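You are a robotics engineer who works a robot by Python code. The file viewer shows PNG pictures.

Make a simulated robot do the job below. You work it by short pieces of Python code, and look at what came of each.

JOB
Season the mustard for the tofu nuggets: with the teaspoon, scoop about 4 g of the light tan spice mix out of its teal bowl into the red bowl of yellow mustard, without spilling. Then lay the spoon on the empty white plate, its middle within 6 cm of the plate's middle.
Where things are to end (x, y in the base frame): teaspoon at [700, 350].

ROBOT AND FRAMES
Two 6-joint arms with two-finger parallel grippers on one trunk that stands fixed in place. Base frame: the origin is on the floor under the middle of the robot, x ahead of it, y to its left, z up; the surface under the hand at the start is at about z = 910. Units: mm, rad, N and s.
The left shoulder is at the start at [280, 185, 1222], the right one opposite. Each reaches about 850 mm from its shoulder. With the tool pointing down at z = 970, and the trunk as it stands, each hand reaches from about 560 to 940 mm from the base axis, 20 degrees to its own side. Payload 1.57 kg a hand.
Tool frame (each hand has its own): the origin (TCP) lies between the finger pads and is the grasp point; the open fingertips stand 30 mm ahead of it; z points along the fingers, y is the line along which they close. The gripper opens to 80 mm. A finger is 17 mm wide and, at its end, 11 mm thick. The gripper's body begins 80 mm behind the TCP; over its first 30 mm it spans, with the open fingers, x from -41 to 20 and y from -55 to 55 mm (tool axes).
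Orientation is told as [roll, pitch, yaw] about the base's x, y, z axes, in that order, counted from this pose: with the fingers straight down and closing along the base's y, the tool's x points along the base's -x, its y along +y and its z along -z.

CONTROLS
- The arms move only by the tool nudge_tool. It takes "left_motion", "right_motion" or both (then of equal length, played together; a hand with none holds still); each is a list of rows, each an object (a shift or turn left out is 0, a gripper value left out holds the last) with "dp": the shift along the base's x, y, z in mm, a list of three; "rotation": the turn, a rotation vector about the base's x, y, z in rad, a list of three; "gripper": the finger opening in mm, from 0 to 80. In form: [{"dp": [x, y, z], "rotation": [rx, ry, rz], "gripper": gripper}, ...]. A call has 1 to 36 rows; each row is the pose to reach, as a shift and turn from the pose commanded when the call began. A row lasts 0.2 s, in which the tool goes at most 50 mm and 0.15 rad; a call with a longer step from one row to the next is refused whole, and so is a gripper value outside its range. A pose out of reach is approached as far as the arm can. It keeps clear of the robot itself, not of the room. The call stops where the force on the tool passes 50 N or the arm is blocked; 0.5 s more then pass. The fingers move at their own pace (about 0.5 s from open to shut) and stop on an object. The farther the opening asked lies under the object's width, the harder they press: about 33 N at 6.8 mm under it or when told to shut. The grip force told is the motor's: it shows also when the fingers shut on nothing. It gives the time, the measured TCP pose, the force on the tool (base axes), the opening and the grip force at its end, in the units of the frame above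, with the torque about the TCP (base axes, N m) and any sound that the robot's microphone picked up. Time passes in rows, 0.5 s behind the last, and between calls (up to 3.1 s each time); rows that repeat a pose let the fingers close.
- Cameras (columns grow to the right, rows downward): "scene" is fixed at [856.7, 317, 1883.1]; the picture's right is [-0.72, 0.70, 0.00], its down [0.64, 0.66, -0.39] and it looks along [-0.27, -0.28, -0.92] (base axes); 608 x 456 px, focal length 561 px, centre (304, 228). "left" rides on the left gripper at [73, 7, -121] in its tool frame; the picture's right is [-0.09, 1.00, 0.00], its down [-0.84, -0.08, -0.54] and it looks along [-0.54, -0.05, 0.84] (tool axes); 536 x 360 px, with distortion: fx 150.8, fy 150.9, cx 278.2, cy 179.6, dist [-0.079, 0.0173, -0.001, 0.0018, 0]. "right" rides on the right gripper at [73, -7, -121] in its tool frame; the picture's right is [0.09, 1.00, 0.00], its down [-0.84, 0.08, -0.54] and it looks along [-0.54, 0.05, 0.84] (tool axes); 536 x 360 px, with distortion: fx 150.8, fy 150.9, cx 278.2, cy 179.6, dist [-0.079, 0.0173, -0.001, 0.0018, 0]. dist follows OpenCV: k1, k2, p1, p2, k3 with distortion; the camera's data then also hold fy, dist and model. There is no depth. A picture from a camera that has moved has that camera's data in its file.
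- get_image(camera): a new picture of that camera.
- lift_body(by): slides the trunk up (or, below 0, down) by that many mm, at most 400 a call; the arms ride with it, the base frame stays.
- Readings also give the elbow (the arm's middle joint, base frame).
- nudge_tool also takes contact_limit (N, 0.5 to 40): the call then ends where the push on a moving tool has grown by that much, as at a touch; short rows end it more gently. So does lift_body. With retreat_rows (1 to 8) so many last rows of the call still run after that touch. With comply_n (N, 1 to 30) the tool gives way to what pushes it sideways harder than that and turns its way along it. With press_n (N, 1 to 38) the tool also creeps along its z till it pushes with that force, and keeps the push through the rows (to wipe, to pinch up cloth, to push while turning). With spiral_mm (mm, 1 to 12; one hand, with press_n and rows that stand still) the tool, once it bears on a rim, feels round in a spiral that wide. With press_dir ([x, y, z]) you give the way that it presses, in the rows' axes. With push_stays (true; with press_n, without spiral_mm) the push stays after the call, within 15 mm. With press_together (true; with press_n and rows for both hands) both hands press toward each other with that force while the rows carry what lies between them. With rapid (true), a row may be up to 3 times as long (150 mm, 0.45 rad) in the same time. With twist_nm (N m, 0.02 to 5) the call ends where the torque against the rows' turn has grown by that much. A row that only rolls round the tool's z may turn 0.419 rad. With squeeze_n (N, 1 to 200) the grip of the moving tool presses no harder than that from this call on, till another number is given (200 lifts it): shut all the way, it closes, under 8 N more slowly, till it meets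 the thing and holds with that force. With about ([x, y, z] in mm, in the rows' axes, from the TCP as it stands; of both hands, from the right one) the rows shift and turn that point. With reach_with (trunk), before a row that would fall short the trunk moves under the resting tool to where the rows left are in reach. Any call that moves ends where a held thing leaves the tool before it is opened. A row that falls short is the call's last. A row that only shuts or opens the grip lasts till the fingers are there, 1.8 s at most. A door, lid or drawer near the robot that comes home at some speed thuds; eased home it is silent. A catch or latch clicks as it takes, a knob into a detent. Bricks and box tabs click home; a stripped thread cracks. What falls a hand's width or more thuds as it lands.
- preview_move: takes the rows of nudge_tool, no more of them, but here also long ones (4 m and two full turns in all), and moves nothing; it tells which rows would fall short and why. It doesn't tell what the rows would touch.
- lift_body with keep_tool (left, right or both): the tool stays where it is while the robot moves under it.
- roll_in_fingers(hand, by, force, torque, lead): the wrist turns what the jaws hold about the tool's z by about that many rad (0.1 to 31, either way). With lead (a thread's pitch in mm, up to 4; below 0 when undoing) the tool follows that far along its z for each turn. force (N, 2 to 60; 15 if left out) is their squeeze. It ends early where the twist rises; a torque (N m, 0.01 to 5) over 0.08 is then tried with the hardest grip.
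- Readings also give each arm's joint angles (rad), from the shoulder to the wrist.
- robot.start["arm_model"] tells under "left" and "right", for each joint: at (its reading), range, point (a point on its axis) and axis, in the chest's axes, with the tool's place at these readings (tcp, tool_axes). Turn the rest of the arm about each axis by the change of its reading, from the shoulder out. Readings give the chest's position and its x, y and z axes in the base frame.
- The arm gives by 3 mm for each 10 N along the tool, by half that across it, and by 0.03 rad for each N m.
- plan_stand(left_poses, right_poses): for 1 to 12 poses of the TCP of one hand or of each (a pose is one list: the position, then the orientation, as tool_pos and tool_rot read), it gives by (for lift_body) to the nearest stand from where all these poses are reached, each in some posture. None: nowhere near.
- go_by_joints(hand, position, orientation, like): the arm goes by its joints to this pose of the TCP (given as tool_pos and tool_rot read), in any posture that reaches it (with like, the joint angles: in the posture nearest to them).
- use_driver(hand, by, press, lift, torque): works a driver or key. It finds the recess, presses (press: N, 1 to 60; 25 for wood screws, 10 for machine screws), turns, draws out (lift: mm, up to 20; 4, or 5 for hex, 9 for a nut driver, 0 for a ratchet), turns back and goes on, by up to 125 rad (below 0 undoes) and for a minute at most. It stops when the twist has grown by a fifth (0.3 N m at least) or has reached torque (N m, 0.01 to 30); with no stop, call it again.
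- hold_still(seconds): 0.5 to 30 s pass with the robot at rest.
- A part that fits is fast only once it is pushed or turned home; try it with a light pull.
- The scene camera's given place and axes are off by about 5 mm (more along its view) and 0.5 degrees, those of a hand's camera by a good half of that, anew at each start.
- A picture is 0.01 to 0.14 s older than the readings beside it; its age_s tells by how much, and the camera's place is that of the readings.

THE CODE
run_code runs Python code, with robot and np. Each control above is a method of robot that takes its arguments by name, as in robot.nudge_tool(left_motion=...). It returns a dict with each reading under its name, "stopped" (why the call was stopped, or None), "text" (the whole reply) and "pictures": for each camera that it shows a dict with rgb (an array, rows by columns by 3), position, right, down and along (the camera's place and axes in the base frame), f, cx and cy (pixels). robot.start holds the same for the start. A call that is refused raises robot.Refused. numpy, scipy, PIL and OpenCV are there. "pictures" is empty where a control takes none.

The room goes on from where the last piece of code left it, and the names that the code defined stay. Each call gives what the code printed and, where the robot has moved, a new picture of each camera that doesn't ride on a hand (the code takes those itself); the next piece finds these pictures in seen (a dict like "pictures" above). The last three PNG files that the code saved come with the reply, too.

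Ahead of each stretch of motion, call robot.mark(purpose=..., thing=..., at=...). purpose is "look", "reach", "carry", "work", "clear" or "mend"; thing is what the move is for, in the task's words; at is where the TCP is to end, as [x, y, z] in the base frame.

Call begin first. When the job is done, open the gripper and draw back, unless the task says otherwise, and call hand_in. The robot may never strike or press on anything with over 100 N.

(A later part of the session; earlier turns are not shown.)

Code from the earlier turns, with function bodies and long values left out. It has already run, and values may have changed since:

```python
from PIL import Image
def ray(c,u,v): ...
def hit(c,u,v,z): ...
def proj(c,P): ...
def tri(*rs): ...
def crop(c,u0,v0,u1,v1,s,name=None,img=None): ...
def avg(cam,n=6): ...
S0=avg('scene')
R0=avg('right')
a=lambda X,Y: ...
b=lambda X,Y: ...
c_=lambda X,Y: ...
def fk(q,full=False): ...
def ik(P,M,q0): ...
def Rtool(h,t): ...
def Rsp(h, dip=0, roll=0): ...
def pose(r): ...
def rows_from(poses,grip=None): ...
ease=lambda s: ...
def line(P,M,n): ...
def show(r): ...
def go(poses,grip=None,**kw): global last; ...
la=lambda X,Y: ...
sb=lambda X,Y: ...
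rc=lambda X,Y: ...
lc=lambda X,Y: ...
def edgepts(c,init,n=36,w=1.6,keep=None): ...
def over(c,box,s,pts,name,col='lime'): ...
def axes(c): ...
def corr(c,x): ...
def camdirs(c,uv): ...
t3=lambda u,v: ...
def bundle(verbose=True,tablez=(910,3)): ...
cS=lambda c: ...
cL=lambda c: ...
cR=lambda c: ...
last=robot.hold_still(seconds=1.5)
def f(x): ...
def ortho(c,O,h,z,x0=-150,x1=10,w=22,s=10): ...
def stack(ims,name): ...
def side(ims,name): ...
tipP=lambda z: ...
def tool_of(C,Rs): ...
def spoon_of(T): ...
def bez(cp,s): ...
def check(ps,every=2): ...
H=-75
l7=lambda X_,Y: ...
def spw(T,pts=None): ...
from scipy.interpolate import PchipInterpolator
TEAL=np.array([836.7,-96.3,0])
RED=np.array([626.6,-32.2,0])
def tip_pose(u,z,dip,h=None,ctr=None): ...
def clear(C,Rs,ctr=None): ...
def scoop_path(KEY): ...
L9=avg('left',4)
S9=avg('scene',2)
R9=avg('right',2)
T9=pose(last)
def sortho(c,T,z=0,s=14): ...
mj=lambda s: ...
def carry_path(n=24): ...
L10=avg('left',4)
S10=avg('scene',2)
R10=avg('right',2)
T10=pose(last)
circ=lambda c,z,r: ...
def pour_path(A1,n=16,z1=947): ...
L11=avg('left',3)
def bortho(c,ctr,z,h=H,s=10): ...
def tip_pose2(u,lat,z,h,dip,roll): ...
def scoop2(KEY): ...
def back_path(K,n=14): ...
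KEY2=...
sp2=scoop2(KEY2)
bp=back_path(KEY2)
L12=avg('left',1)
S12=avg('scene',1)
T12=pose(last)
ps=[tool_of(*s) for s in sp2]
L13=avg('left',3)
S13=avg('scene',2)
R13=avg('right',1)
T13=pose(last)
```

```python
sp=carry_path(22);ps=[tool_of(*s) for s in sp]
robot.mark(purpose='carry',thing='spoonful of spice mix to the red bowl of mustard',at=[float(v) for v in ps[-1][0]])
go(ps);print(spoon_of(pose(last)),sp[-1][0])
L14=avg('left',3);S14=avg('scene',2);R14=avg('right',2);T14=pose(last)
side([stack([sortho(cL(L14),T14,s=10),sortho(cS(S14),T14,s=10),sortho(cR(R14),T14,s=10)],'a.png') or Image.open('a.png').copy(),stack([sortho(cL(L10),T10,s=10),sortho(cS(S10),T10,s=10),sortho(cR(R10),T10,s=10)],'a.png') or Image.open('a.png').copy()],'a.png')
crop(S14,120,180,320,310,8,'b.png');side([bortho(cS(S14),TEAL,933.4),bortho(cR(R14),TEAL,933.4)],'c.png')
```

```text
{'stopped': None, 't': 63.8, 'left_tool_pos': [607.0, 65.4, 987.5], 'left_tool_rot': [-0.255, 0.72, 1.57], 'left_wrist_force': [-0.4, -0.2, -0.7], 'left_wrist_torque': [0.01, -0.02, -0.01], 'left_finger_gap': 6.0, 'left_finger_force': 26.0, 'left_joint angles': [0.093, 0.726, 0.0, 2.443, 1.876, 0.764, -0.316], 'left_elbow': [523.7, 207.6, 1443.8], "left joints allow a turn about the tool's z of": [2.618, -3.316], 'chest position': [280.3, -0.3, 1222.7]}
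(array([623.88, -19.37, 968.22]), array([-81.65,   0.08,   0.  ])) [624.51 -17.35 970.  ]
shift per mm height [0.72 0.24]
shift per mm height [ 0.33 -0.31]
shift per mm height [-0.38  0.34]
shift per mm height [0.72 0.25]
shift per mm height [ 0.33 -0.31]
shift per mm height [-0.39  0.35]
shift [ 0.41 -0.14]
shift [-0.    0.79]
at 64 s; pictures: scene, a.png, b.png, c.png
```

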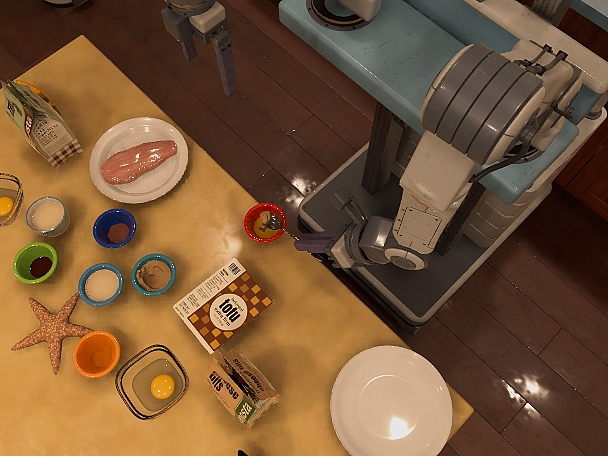

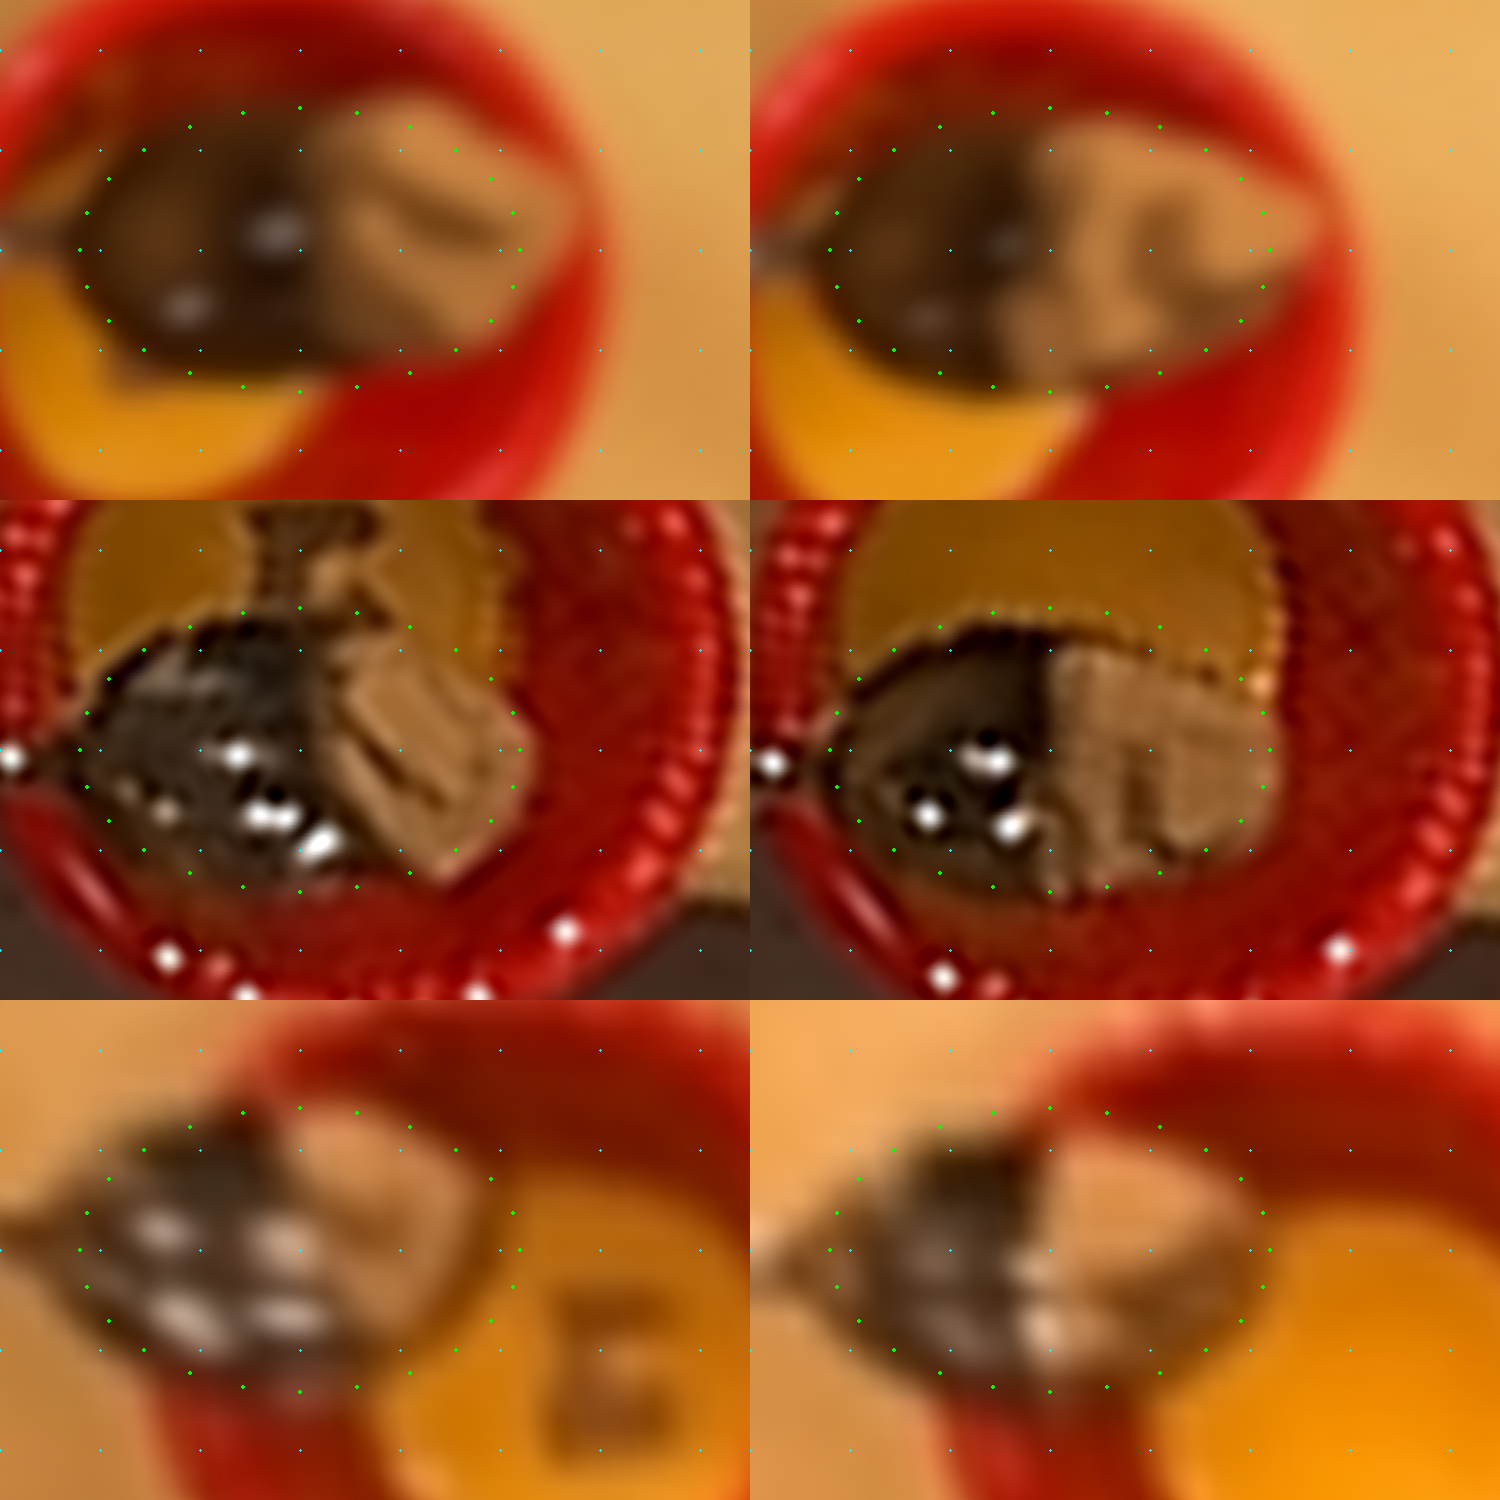

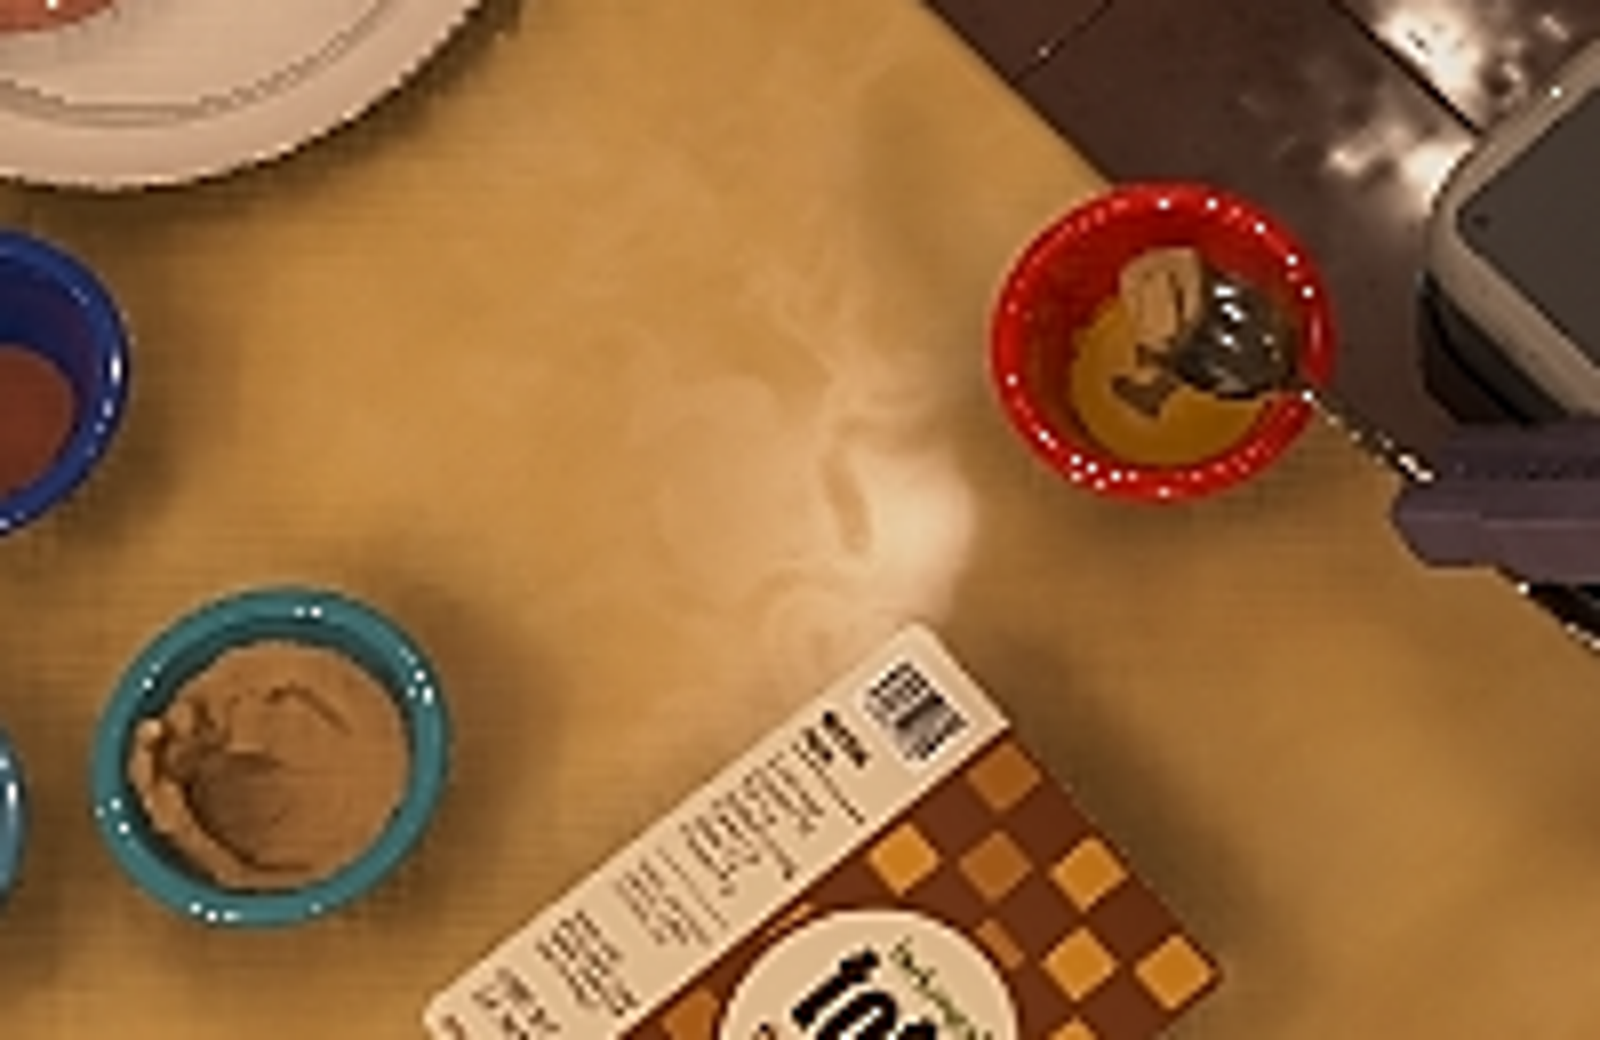

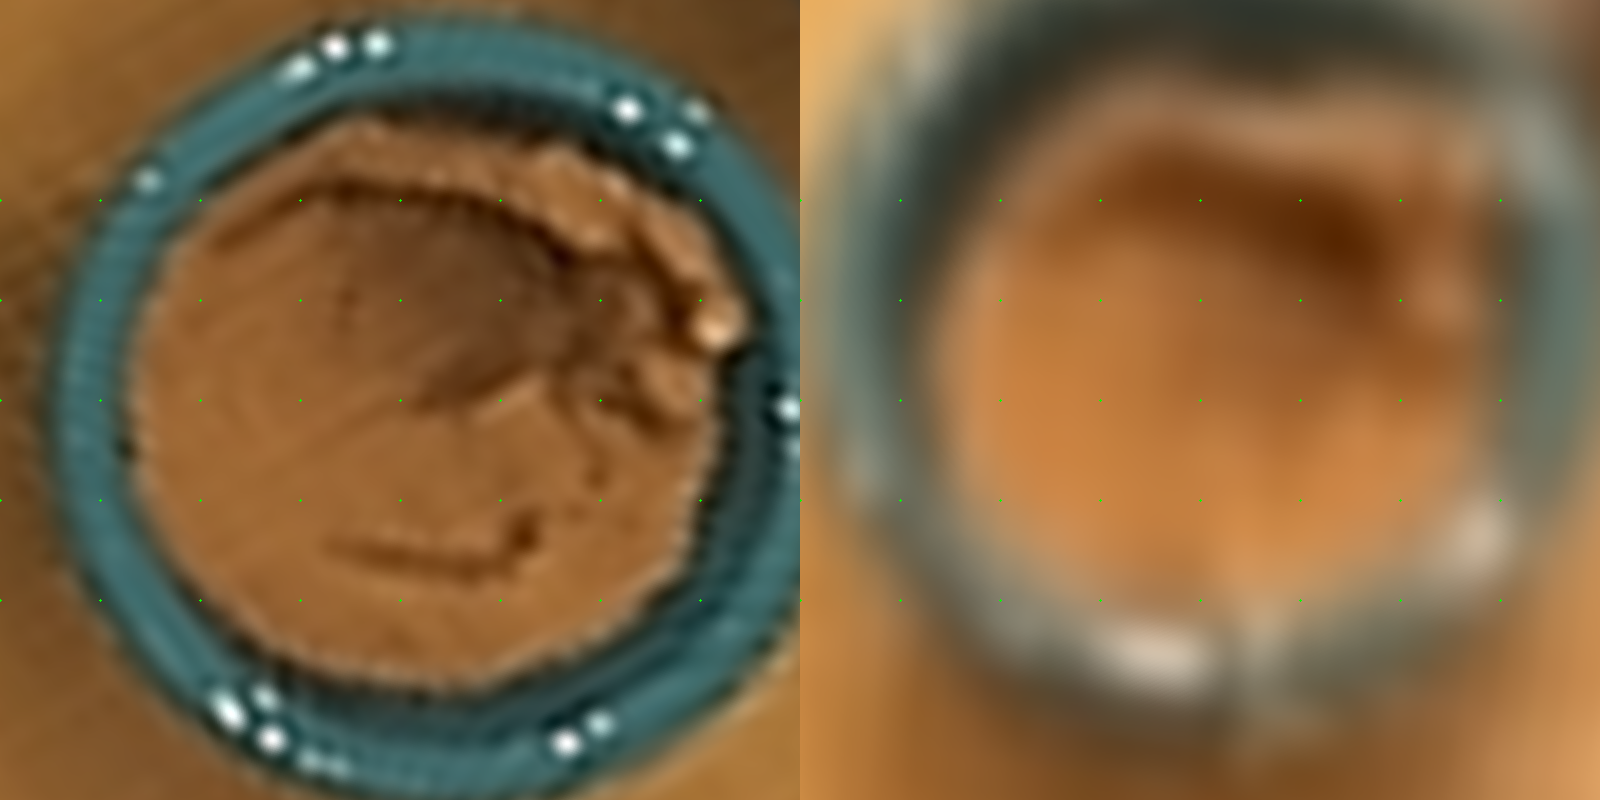

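```python
sp=pour_path([-82,60,-60],22,946);ps=[tool_of(*s) for s in sp]
assert min(clear(*s,ctr=RED)[0] for s in sp)>8
robot.mark(purpose='work',thing='tip the spice mix into the red bowl of mustard',at=[float(v) for v in ps[-1][0]])
go(ps);print(spoon_of(pose(last)),sp[-1][0])
L15a=avg('left',1);S15=avg('scene',1);R15=avg('right',3);L15=avg('left',3);T15=pose(last)
side([crop(L15a,225,45,325,145,8),crop(L15,225,45,325,145,8)],'a.png');side([crop(R0,305,110,355,160,14),crop(R15,305,110,355,160,14)],'c.png')
```

```text
{'stopped': None, 't': 68.7, 'left_tool_pos': [631.2, 11.3, 1039.3], 'left_tool_rot': [0.411, -0.441, 2.324], 'left_wrist_force': [-0.3, -0.7, 0.0], 'left_wrist_torque': [0.02, 0.06, -0.03], 'left_finger_gap': 6.1, 'left_finger_force': 25.8, 'left_joint angles': [-0.356, 0.876, 0.0, 1.466, 0.188, 1.37, 2.681], 'left_elbow': [541.1, 87.9, 1404.0], "left joints allow a turn about the tool's z of": [5.585, -0.175], 'chest position': [280.3, -0.4, 1222.8]}
(array([621.53, -22.48, 958.01]), array([-81.75,  59.68, -60.06])) [621.39 -23.84 958.12]
at 70 s; pictures: scene, a.png, c.png
```

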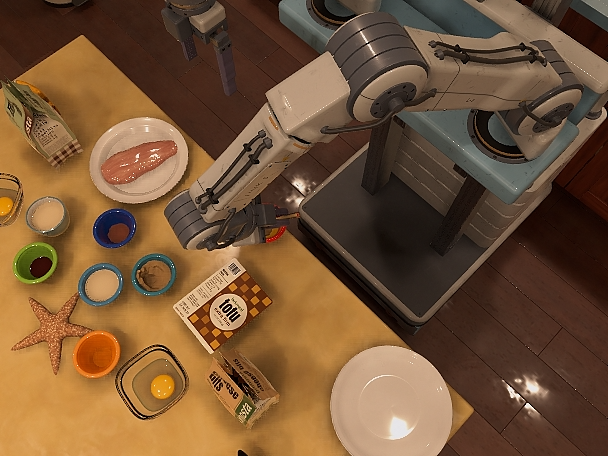

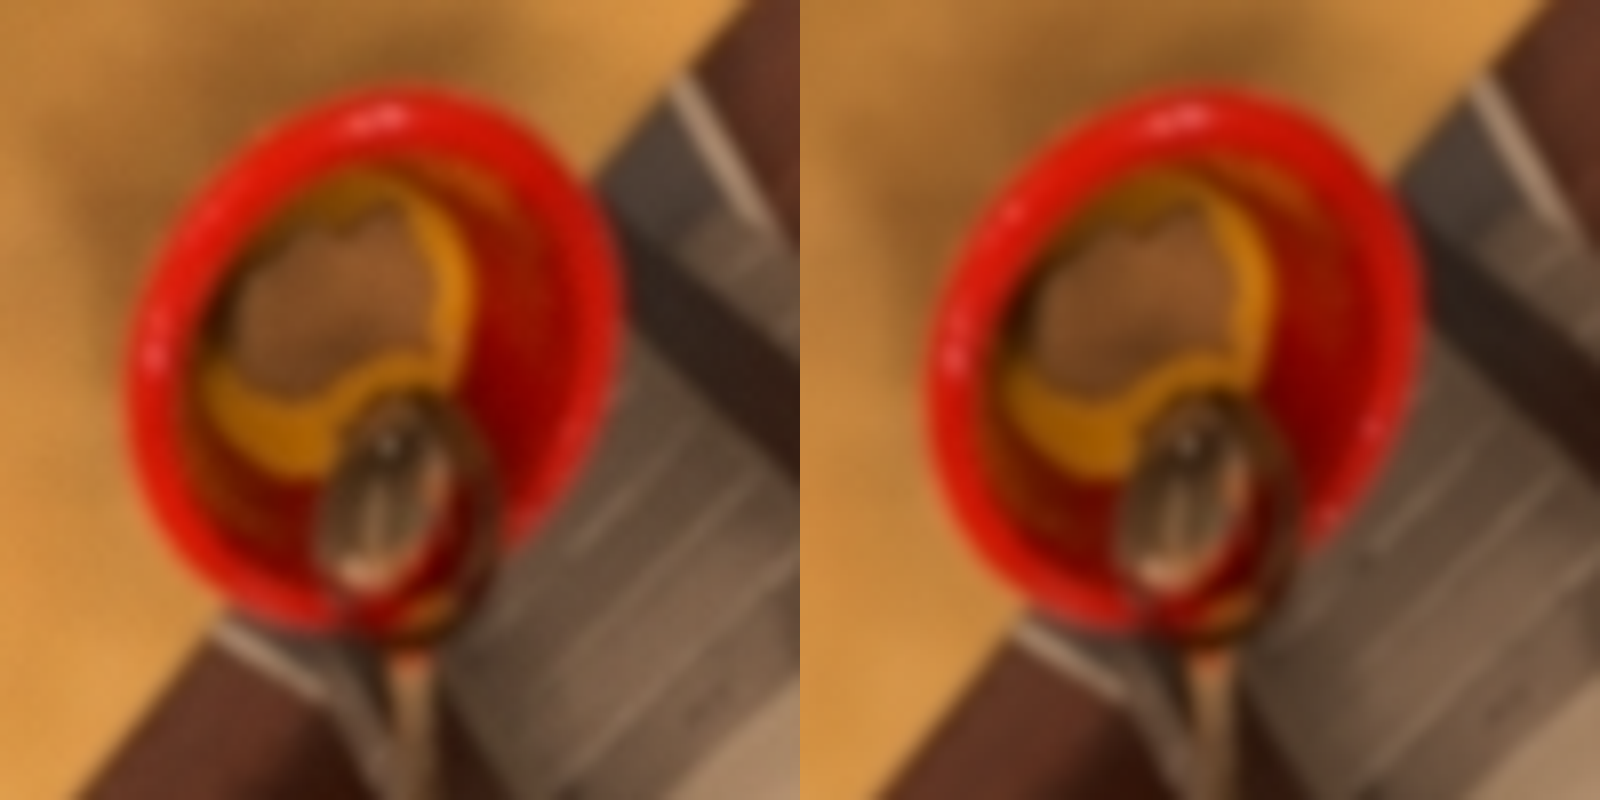

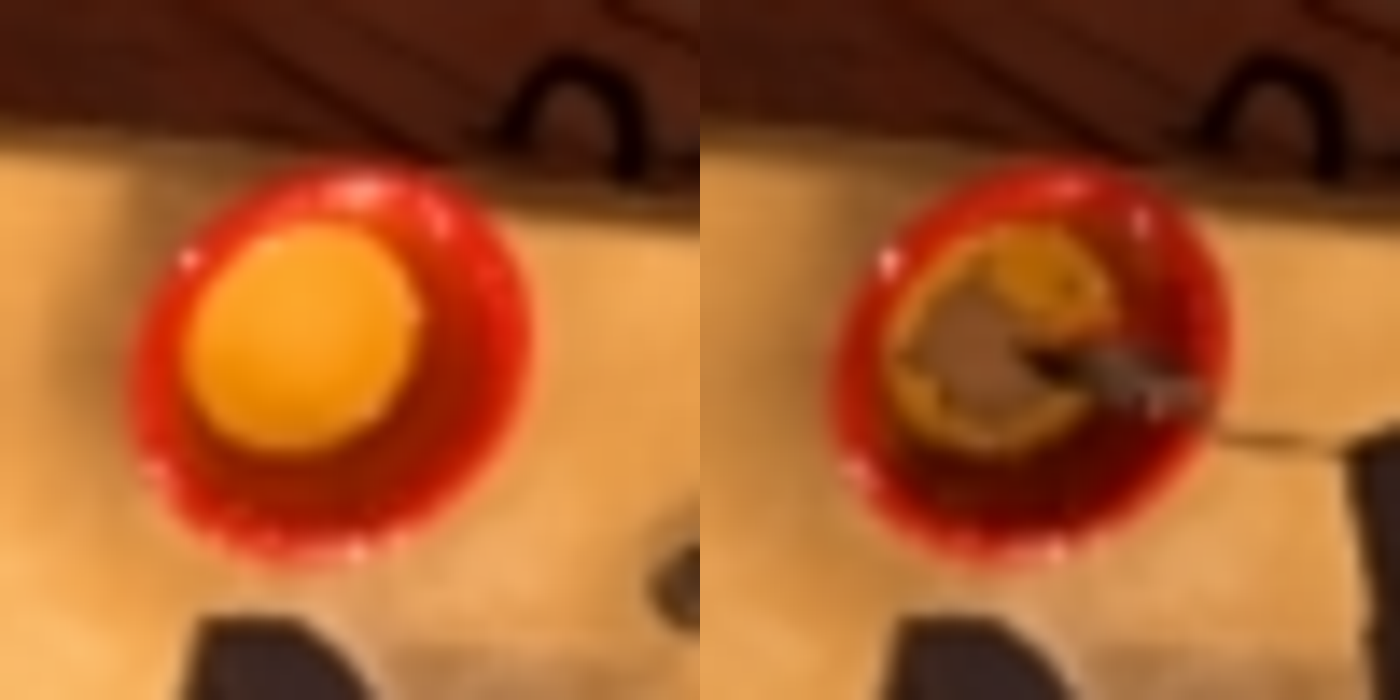

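```python
side([bortho(cL(L15),RED,923.1),bortho(cR(R15),RED,923.1)],'a.png')
side([bortho(cL(L11),RED,923.1,s=7),bortho(cS(S12),RED,923.1,s=7),bortho(cS(S0),RED,923.1,s=7)],'b.png')
side([bortho(cL(L12),TEAL,933.4,s=7),bortho(cS(S10),TEAL,933.4,s=7),bortho(cL(L13),TEAL,933.4,s=7)],'c.png')
```

```text
shift [-0.23 -0.58]
shift [-0.27  0.34]
shift [-0.25 -0.57]
shift [ 0.29 -0.33]
shift [ 0.29 -0.33]
shift [-0.24  0.13]
shift [ 0.41 -0.14]
shift [0.55 0.17]
at 70 s; pictures: a.png, b.png, c.png
```

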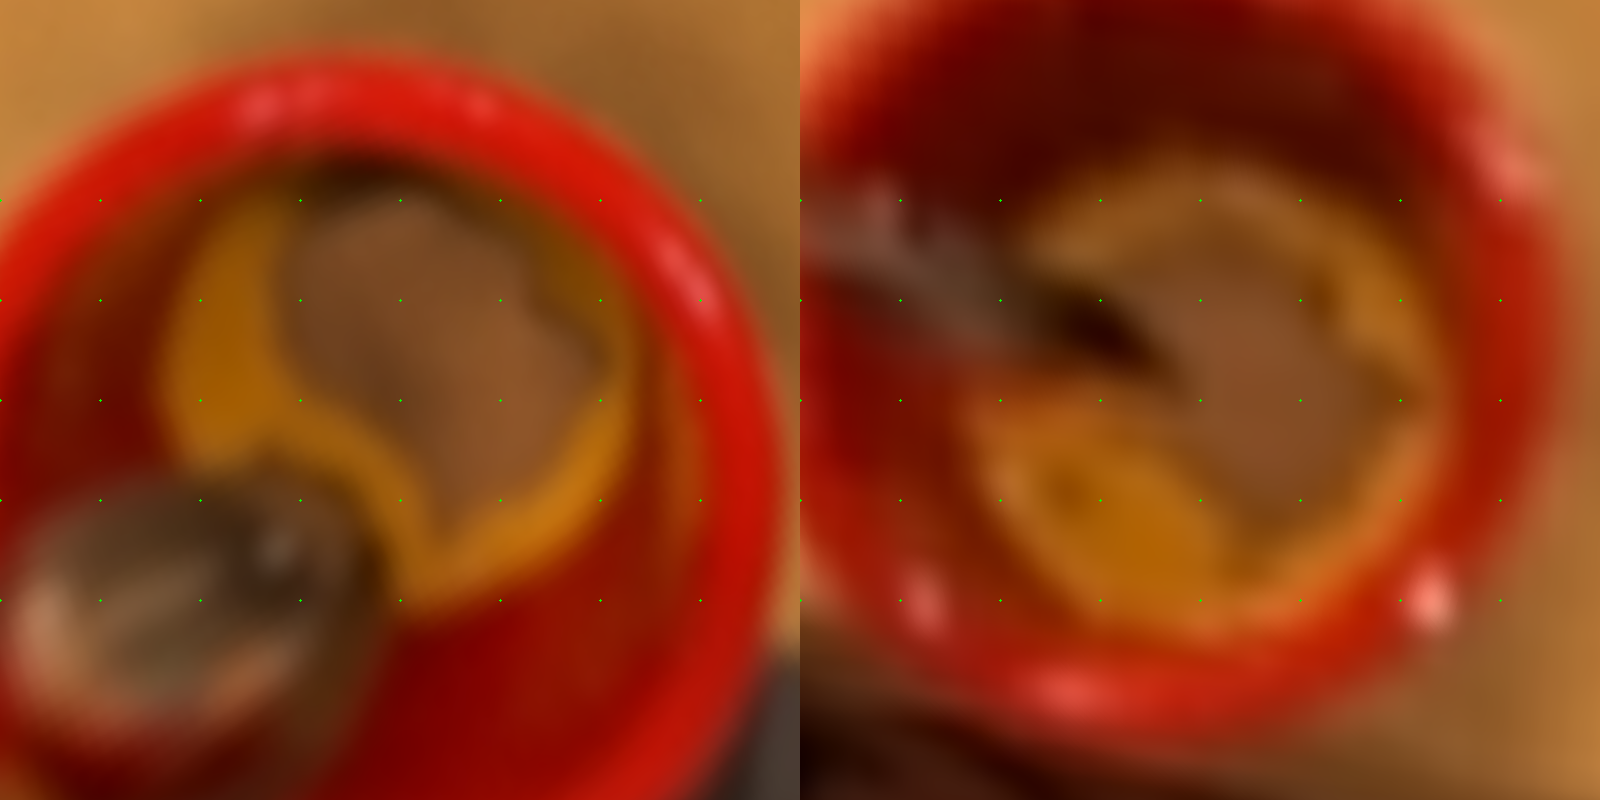

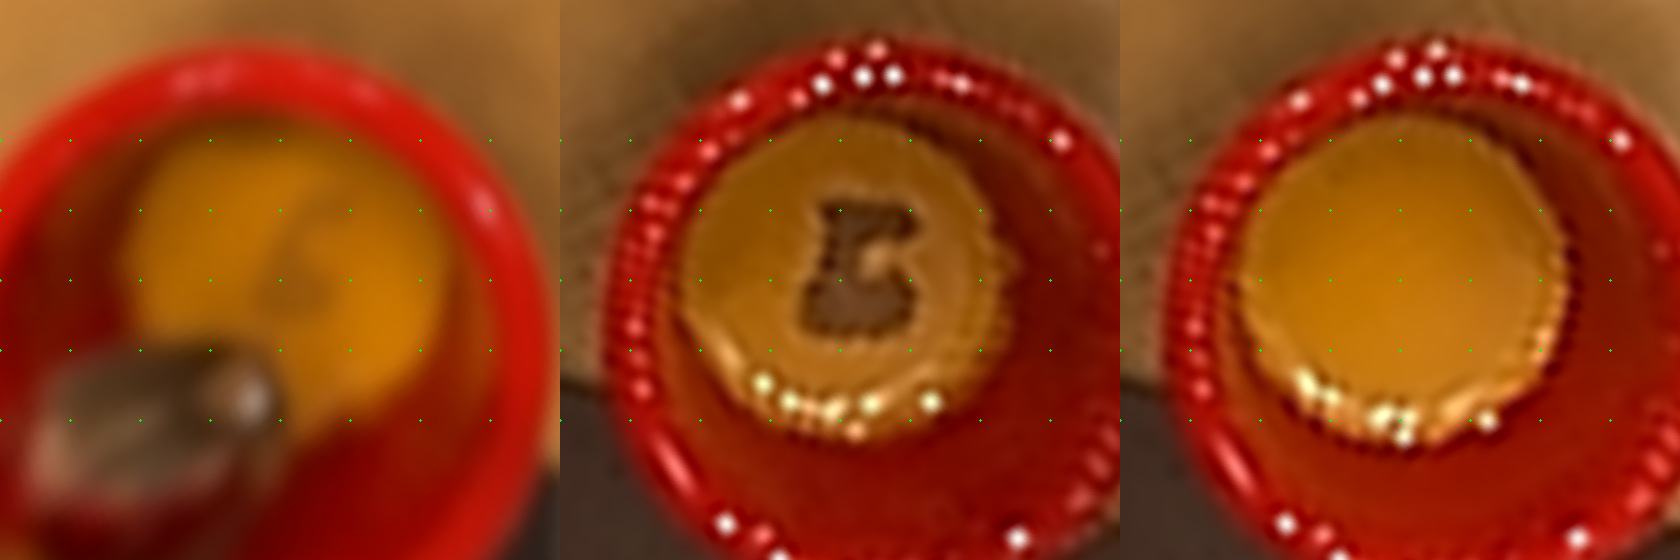

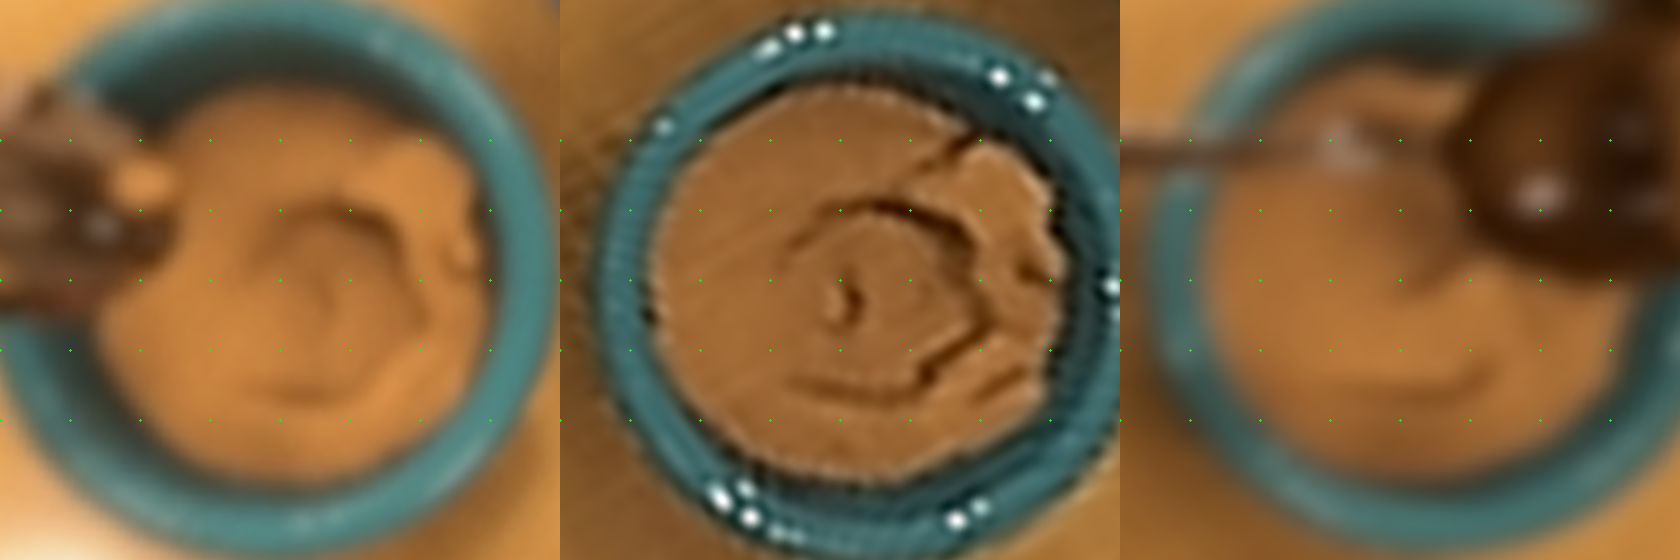

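```python
KEY3=np.array([[0,-6,-3,957,-77,54,0],[3,-5.5,-4,938,-77,55,0],[6,-2,-5,922.5,-78,54,2],[9,4.5,-6,919.5,-80,45,3],[12,13,-7,920.3,-81,37,3],[15,17.8,-8.5,924.5,-81,30,2],[18,21,-9,932,-80,23.5,0],[21,24,-8.5,944,-78,16.5,0],[24,25,-5,961,-77,8,0],[28,23,-2,984,-76,0,0]])
sp3=scoop2(KEY3);print([float(clear(*s)[0]) for s in sp3]);print([round((s[0]+s[1]@[-118,0,-13])[2]) for s in sp3])
bp=back_path(KEY3);ps=[tool_of(*s) for s in bp]
pv=robot.preview_move(left_motion=rows_from([tool_of(*s) for s in (bp+sp3)[:36]]))['text'];assert 'every row' in pv,pv
robot.mark(purpose='carry',thing='teaspoon back to the teal bowl of spice mix',at=[float(v) for v in ps[-1][0]])
go(ps);print(spoon_of(pose(last)),bp[-1][0])
L16=avg('left',2);S16=avg('scene',2);R16=avg('right',2);T16=pose(last)
over(L16,(210,35,350,175),7,proj(cL(L16),np.vstack([spw(T16),circ(TEAL,944.8,39.1)])),'a.png')
side([bortho(cS(S16),RED,923.1),bortho(cR(R16),RED,923.1)],'b.png')
side([bortho(cL(L16),TEAL,933.4),bortho(cS(S14),TEAL,933.4)],'c.png')
```

```text
[15.4, 11.3, 7.9, 5.3, 3.7, 3.4, 3.5, 3.3, 3.6, 4.5, 4.6, 4.8, 4.4, 3.7, 3.3, 3.0, 3.1, 3.4, 3.8, 4.2, 5.1, 7.1, 10.5, 15.3, 19.9, 24.9, 30.1, 35.4]
[1057, 1051, 1045, 1039, 1032, 1028, 1023, 1016, 1009, 1004, 999, 994, 990, 986, 983, 980, 978, 976, 974, 973, 971, 970, 968, 968, 968, 968, 969, 971]
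{'stopped': None, 't': 73.2, 'left_tool_pos': [818.3, -46.6, 1056.2], 'left_tool_rot': [-0.133, -0.223, 1.684], 'left_wrist_force': [-0.1, 0.9, -0.1], 'left_wrist_torque': [0.03, 0.02, -0.01], 'left_finger_gap': 6.1, 'left_finger_force': 25.6, 'left_joint angles': [-0.504, 1.056, 0.0, 0.904, -0.276, 1.213, 2.272], 'left_elbow': [547.3, 39.0, 1354.0], "left joints allow a turn about the tool's z of": [5.236, -0.698], 'chest position': [280.3, -0.5, 1222.8]}
(array([830.33, -79.29, 974.78]), array([-77.05,  54.49,   0.  ])) [829.34 -78.68 974.8 ]
shift [ 0.29 -0.33]
shift [-0.27  0.34]
shift [-0.19  0.19]
shift [ 0.41 -0.14]
at 73 s; pictures: scene, a.png, b.png, c.png
```

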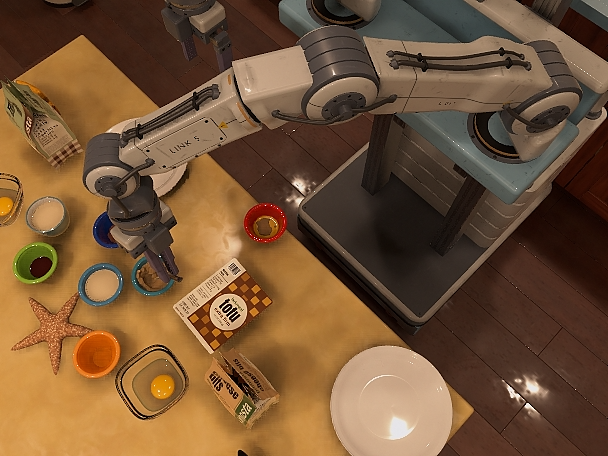

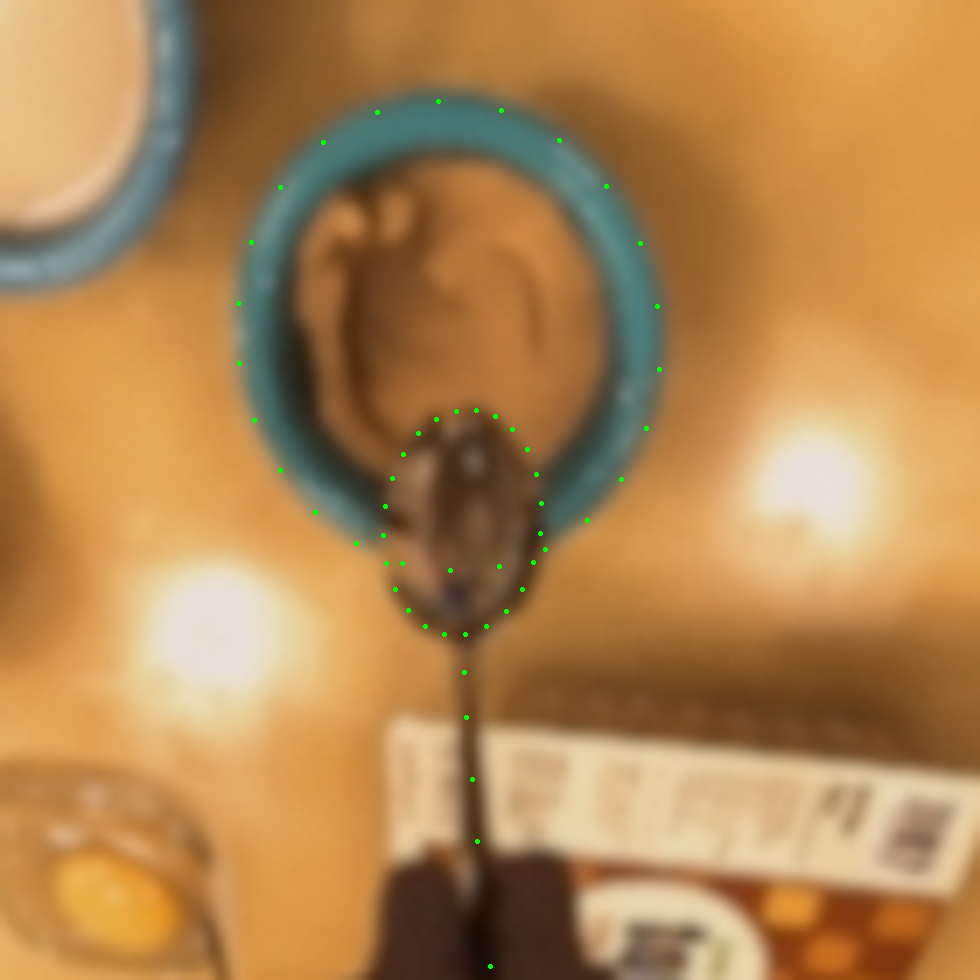

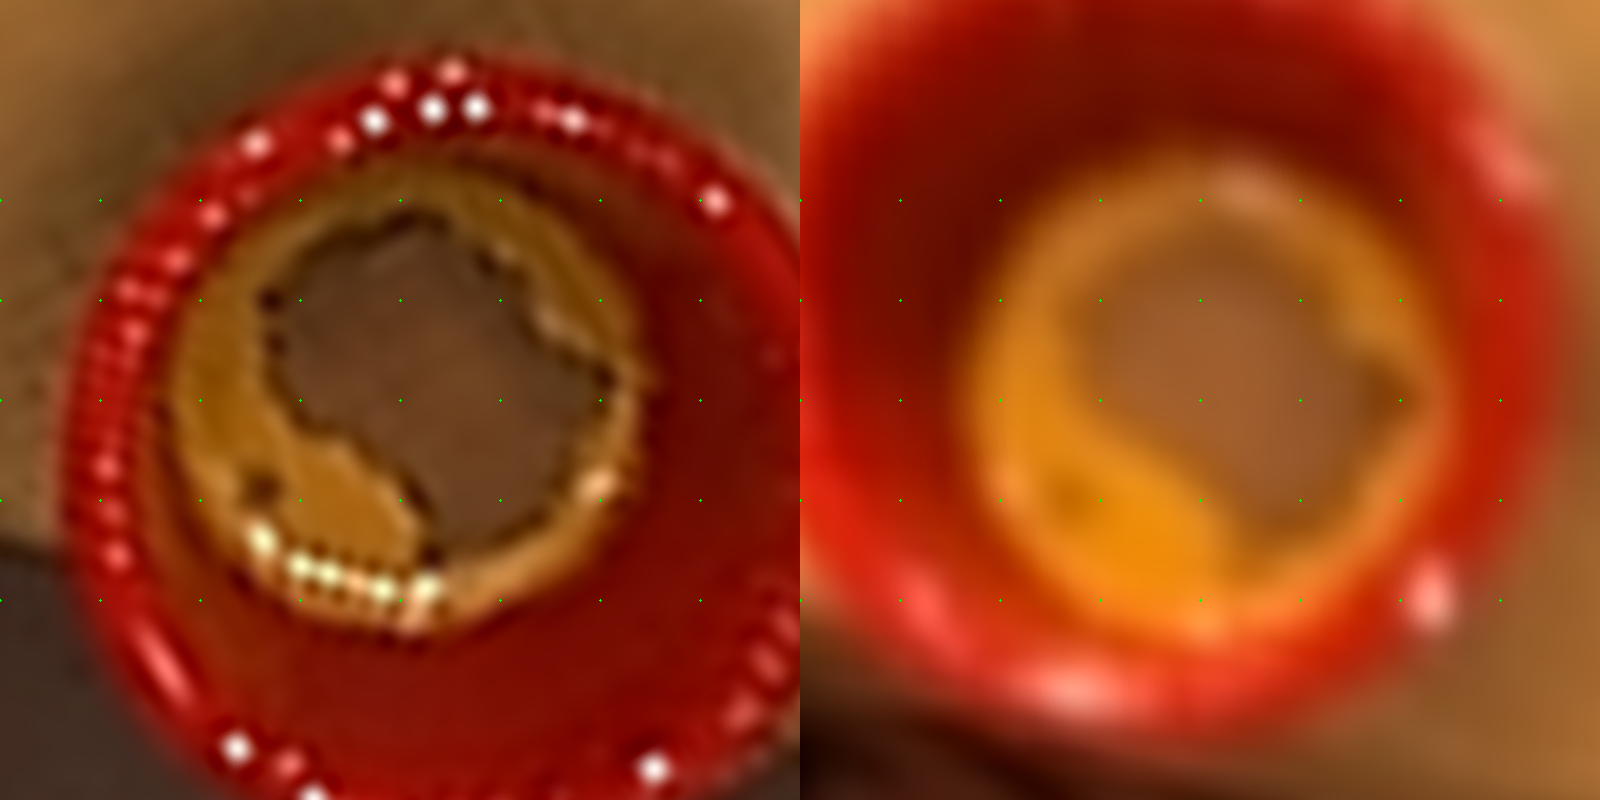

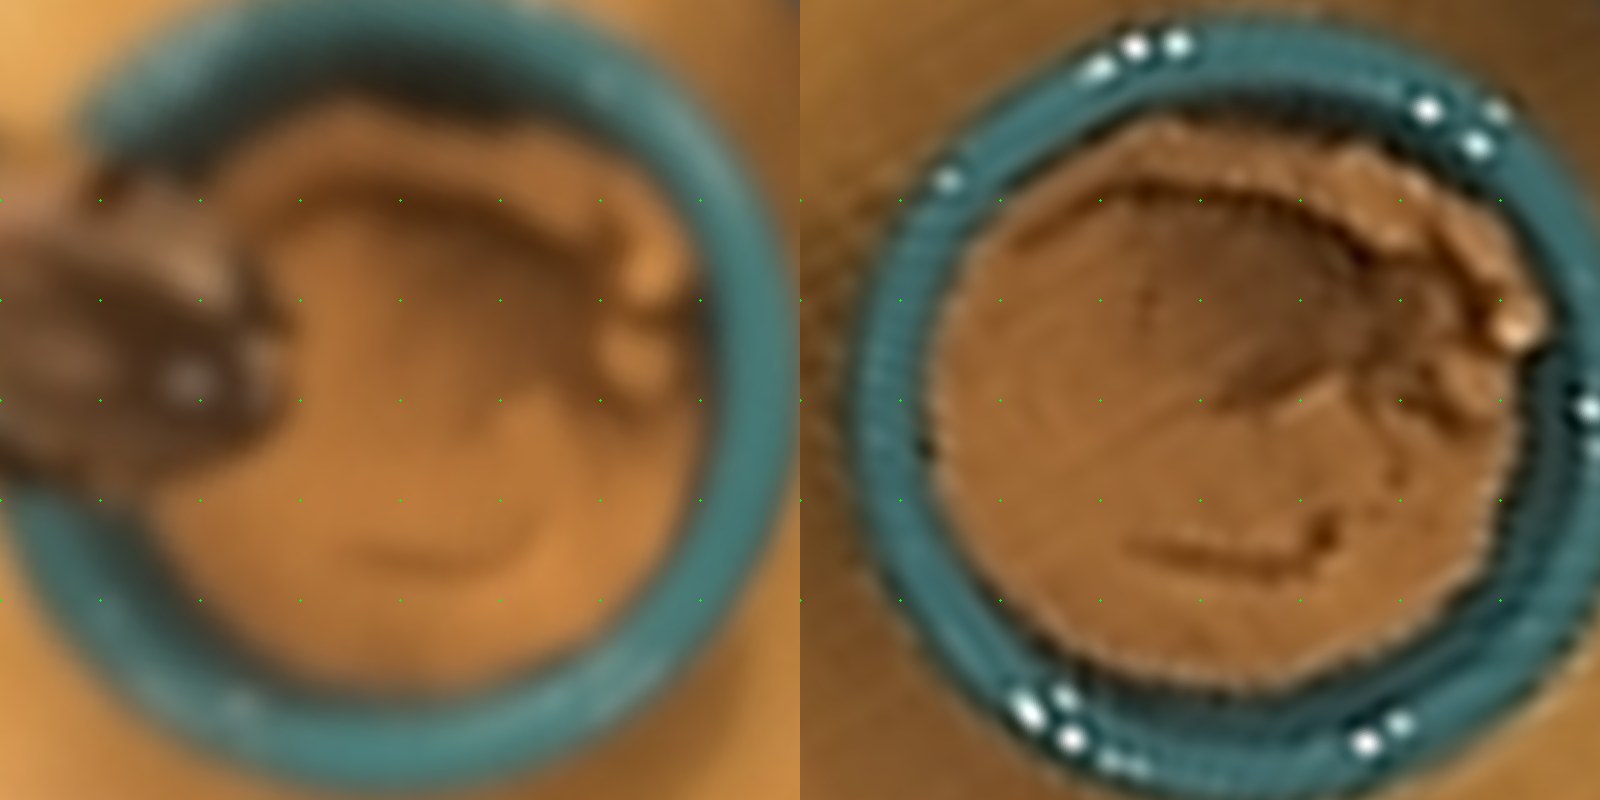

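```python
ps=[tool_of(*s) for s in sp3]
robot.mark(purpose='work',thing='scoop the spice mix from the teal bowl',at=[float(v) for v in ps[-1][0]])
go(ps,contact_limit=4);print(spoon_of(pose(last)),sp3[-1][0])
L17=avg('left',3);S17=avg('scene',2);R17=avg('right',1);T17=pose(last)
def col(L,S,R,T,s=8):
    stack([sortho(cL(L),T,s=s),sortho(cS(S),T,s=s),sortho(cR(R),T,s=s)],'a.png');return Image.open('a.png').copy()
side([col(L17,S17,R17,T17),col(L13,S13,R13,T13),col(L9,S9,R9,T9)],'a.png')
crop(L17,210,50,350,190,7,'b.png');crop(S17,115,235,215,335,9,'c.png')
```

```text
{'stopped': None, 't': 79.8, 'left_tool_pos': [810.0, -13.2, 1004.6], 'left_tool_rot': [-0.257, 0.725, 1.668], 'left_wrist_force': [0.7, -0.2, 0.0], 'left_wrist_torque': [0.04, 0.02, 0.0], 'left_finger_gap': 6.1, 'left_finger_force': 25.7, 'left_joint angles': [-0.133, 0.904, 0.0, 1.686, 1.494, 0.606, 0.578], 'left_elbow': [559.4, 145.5, 1398.1], "left joints allow a turn about the tool's z of": [3.491, -2.443], 'chest position': [280.3, -0.4, 1222.8]}
(array([835.24, -95.97, 985.77]), array([-75.96,  -0.22,   0.05])) [835.4  -97.69 984.  ]
shift per mm height [0.71 0.25]
shift per mm height [ 0.43 -0.14]
shift per mm height [-0.02  0.9 ]
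shift per mm height [0.72 0.24]
shift per mm height [ 0.43 -0.14]
shift per mm height [-0.01  0.91]
shift per mm height [0.73 0.23]
shift per mm height [ 0.44 -0.14]
shift per mm height [0.  0.9]
at 80 s; pictures: scene, a.png, b.png, c.png
```

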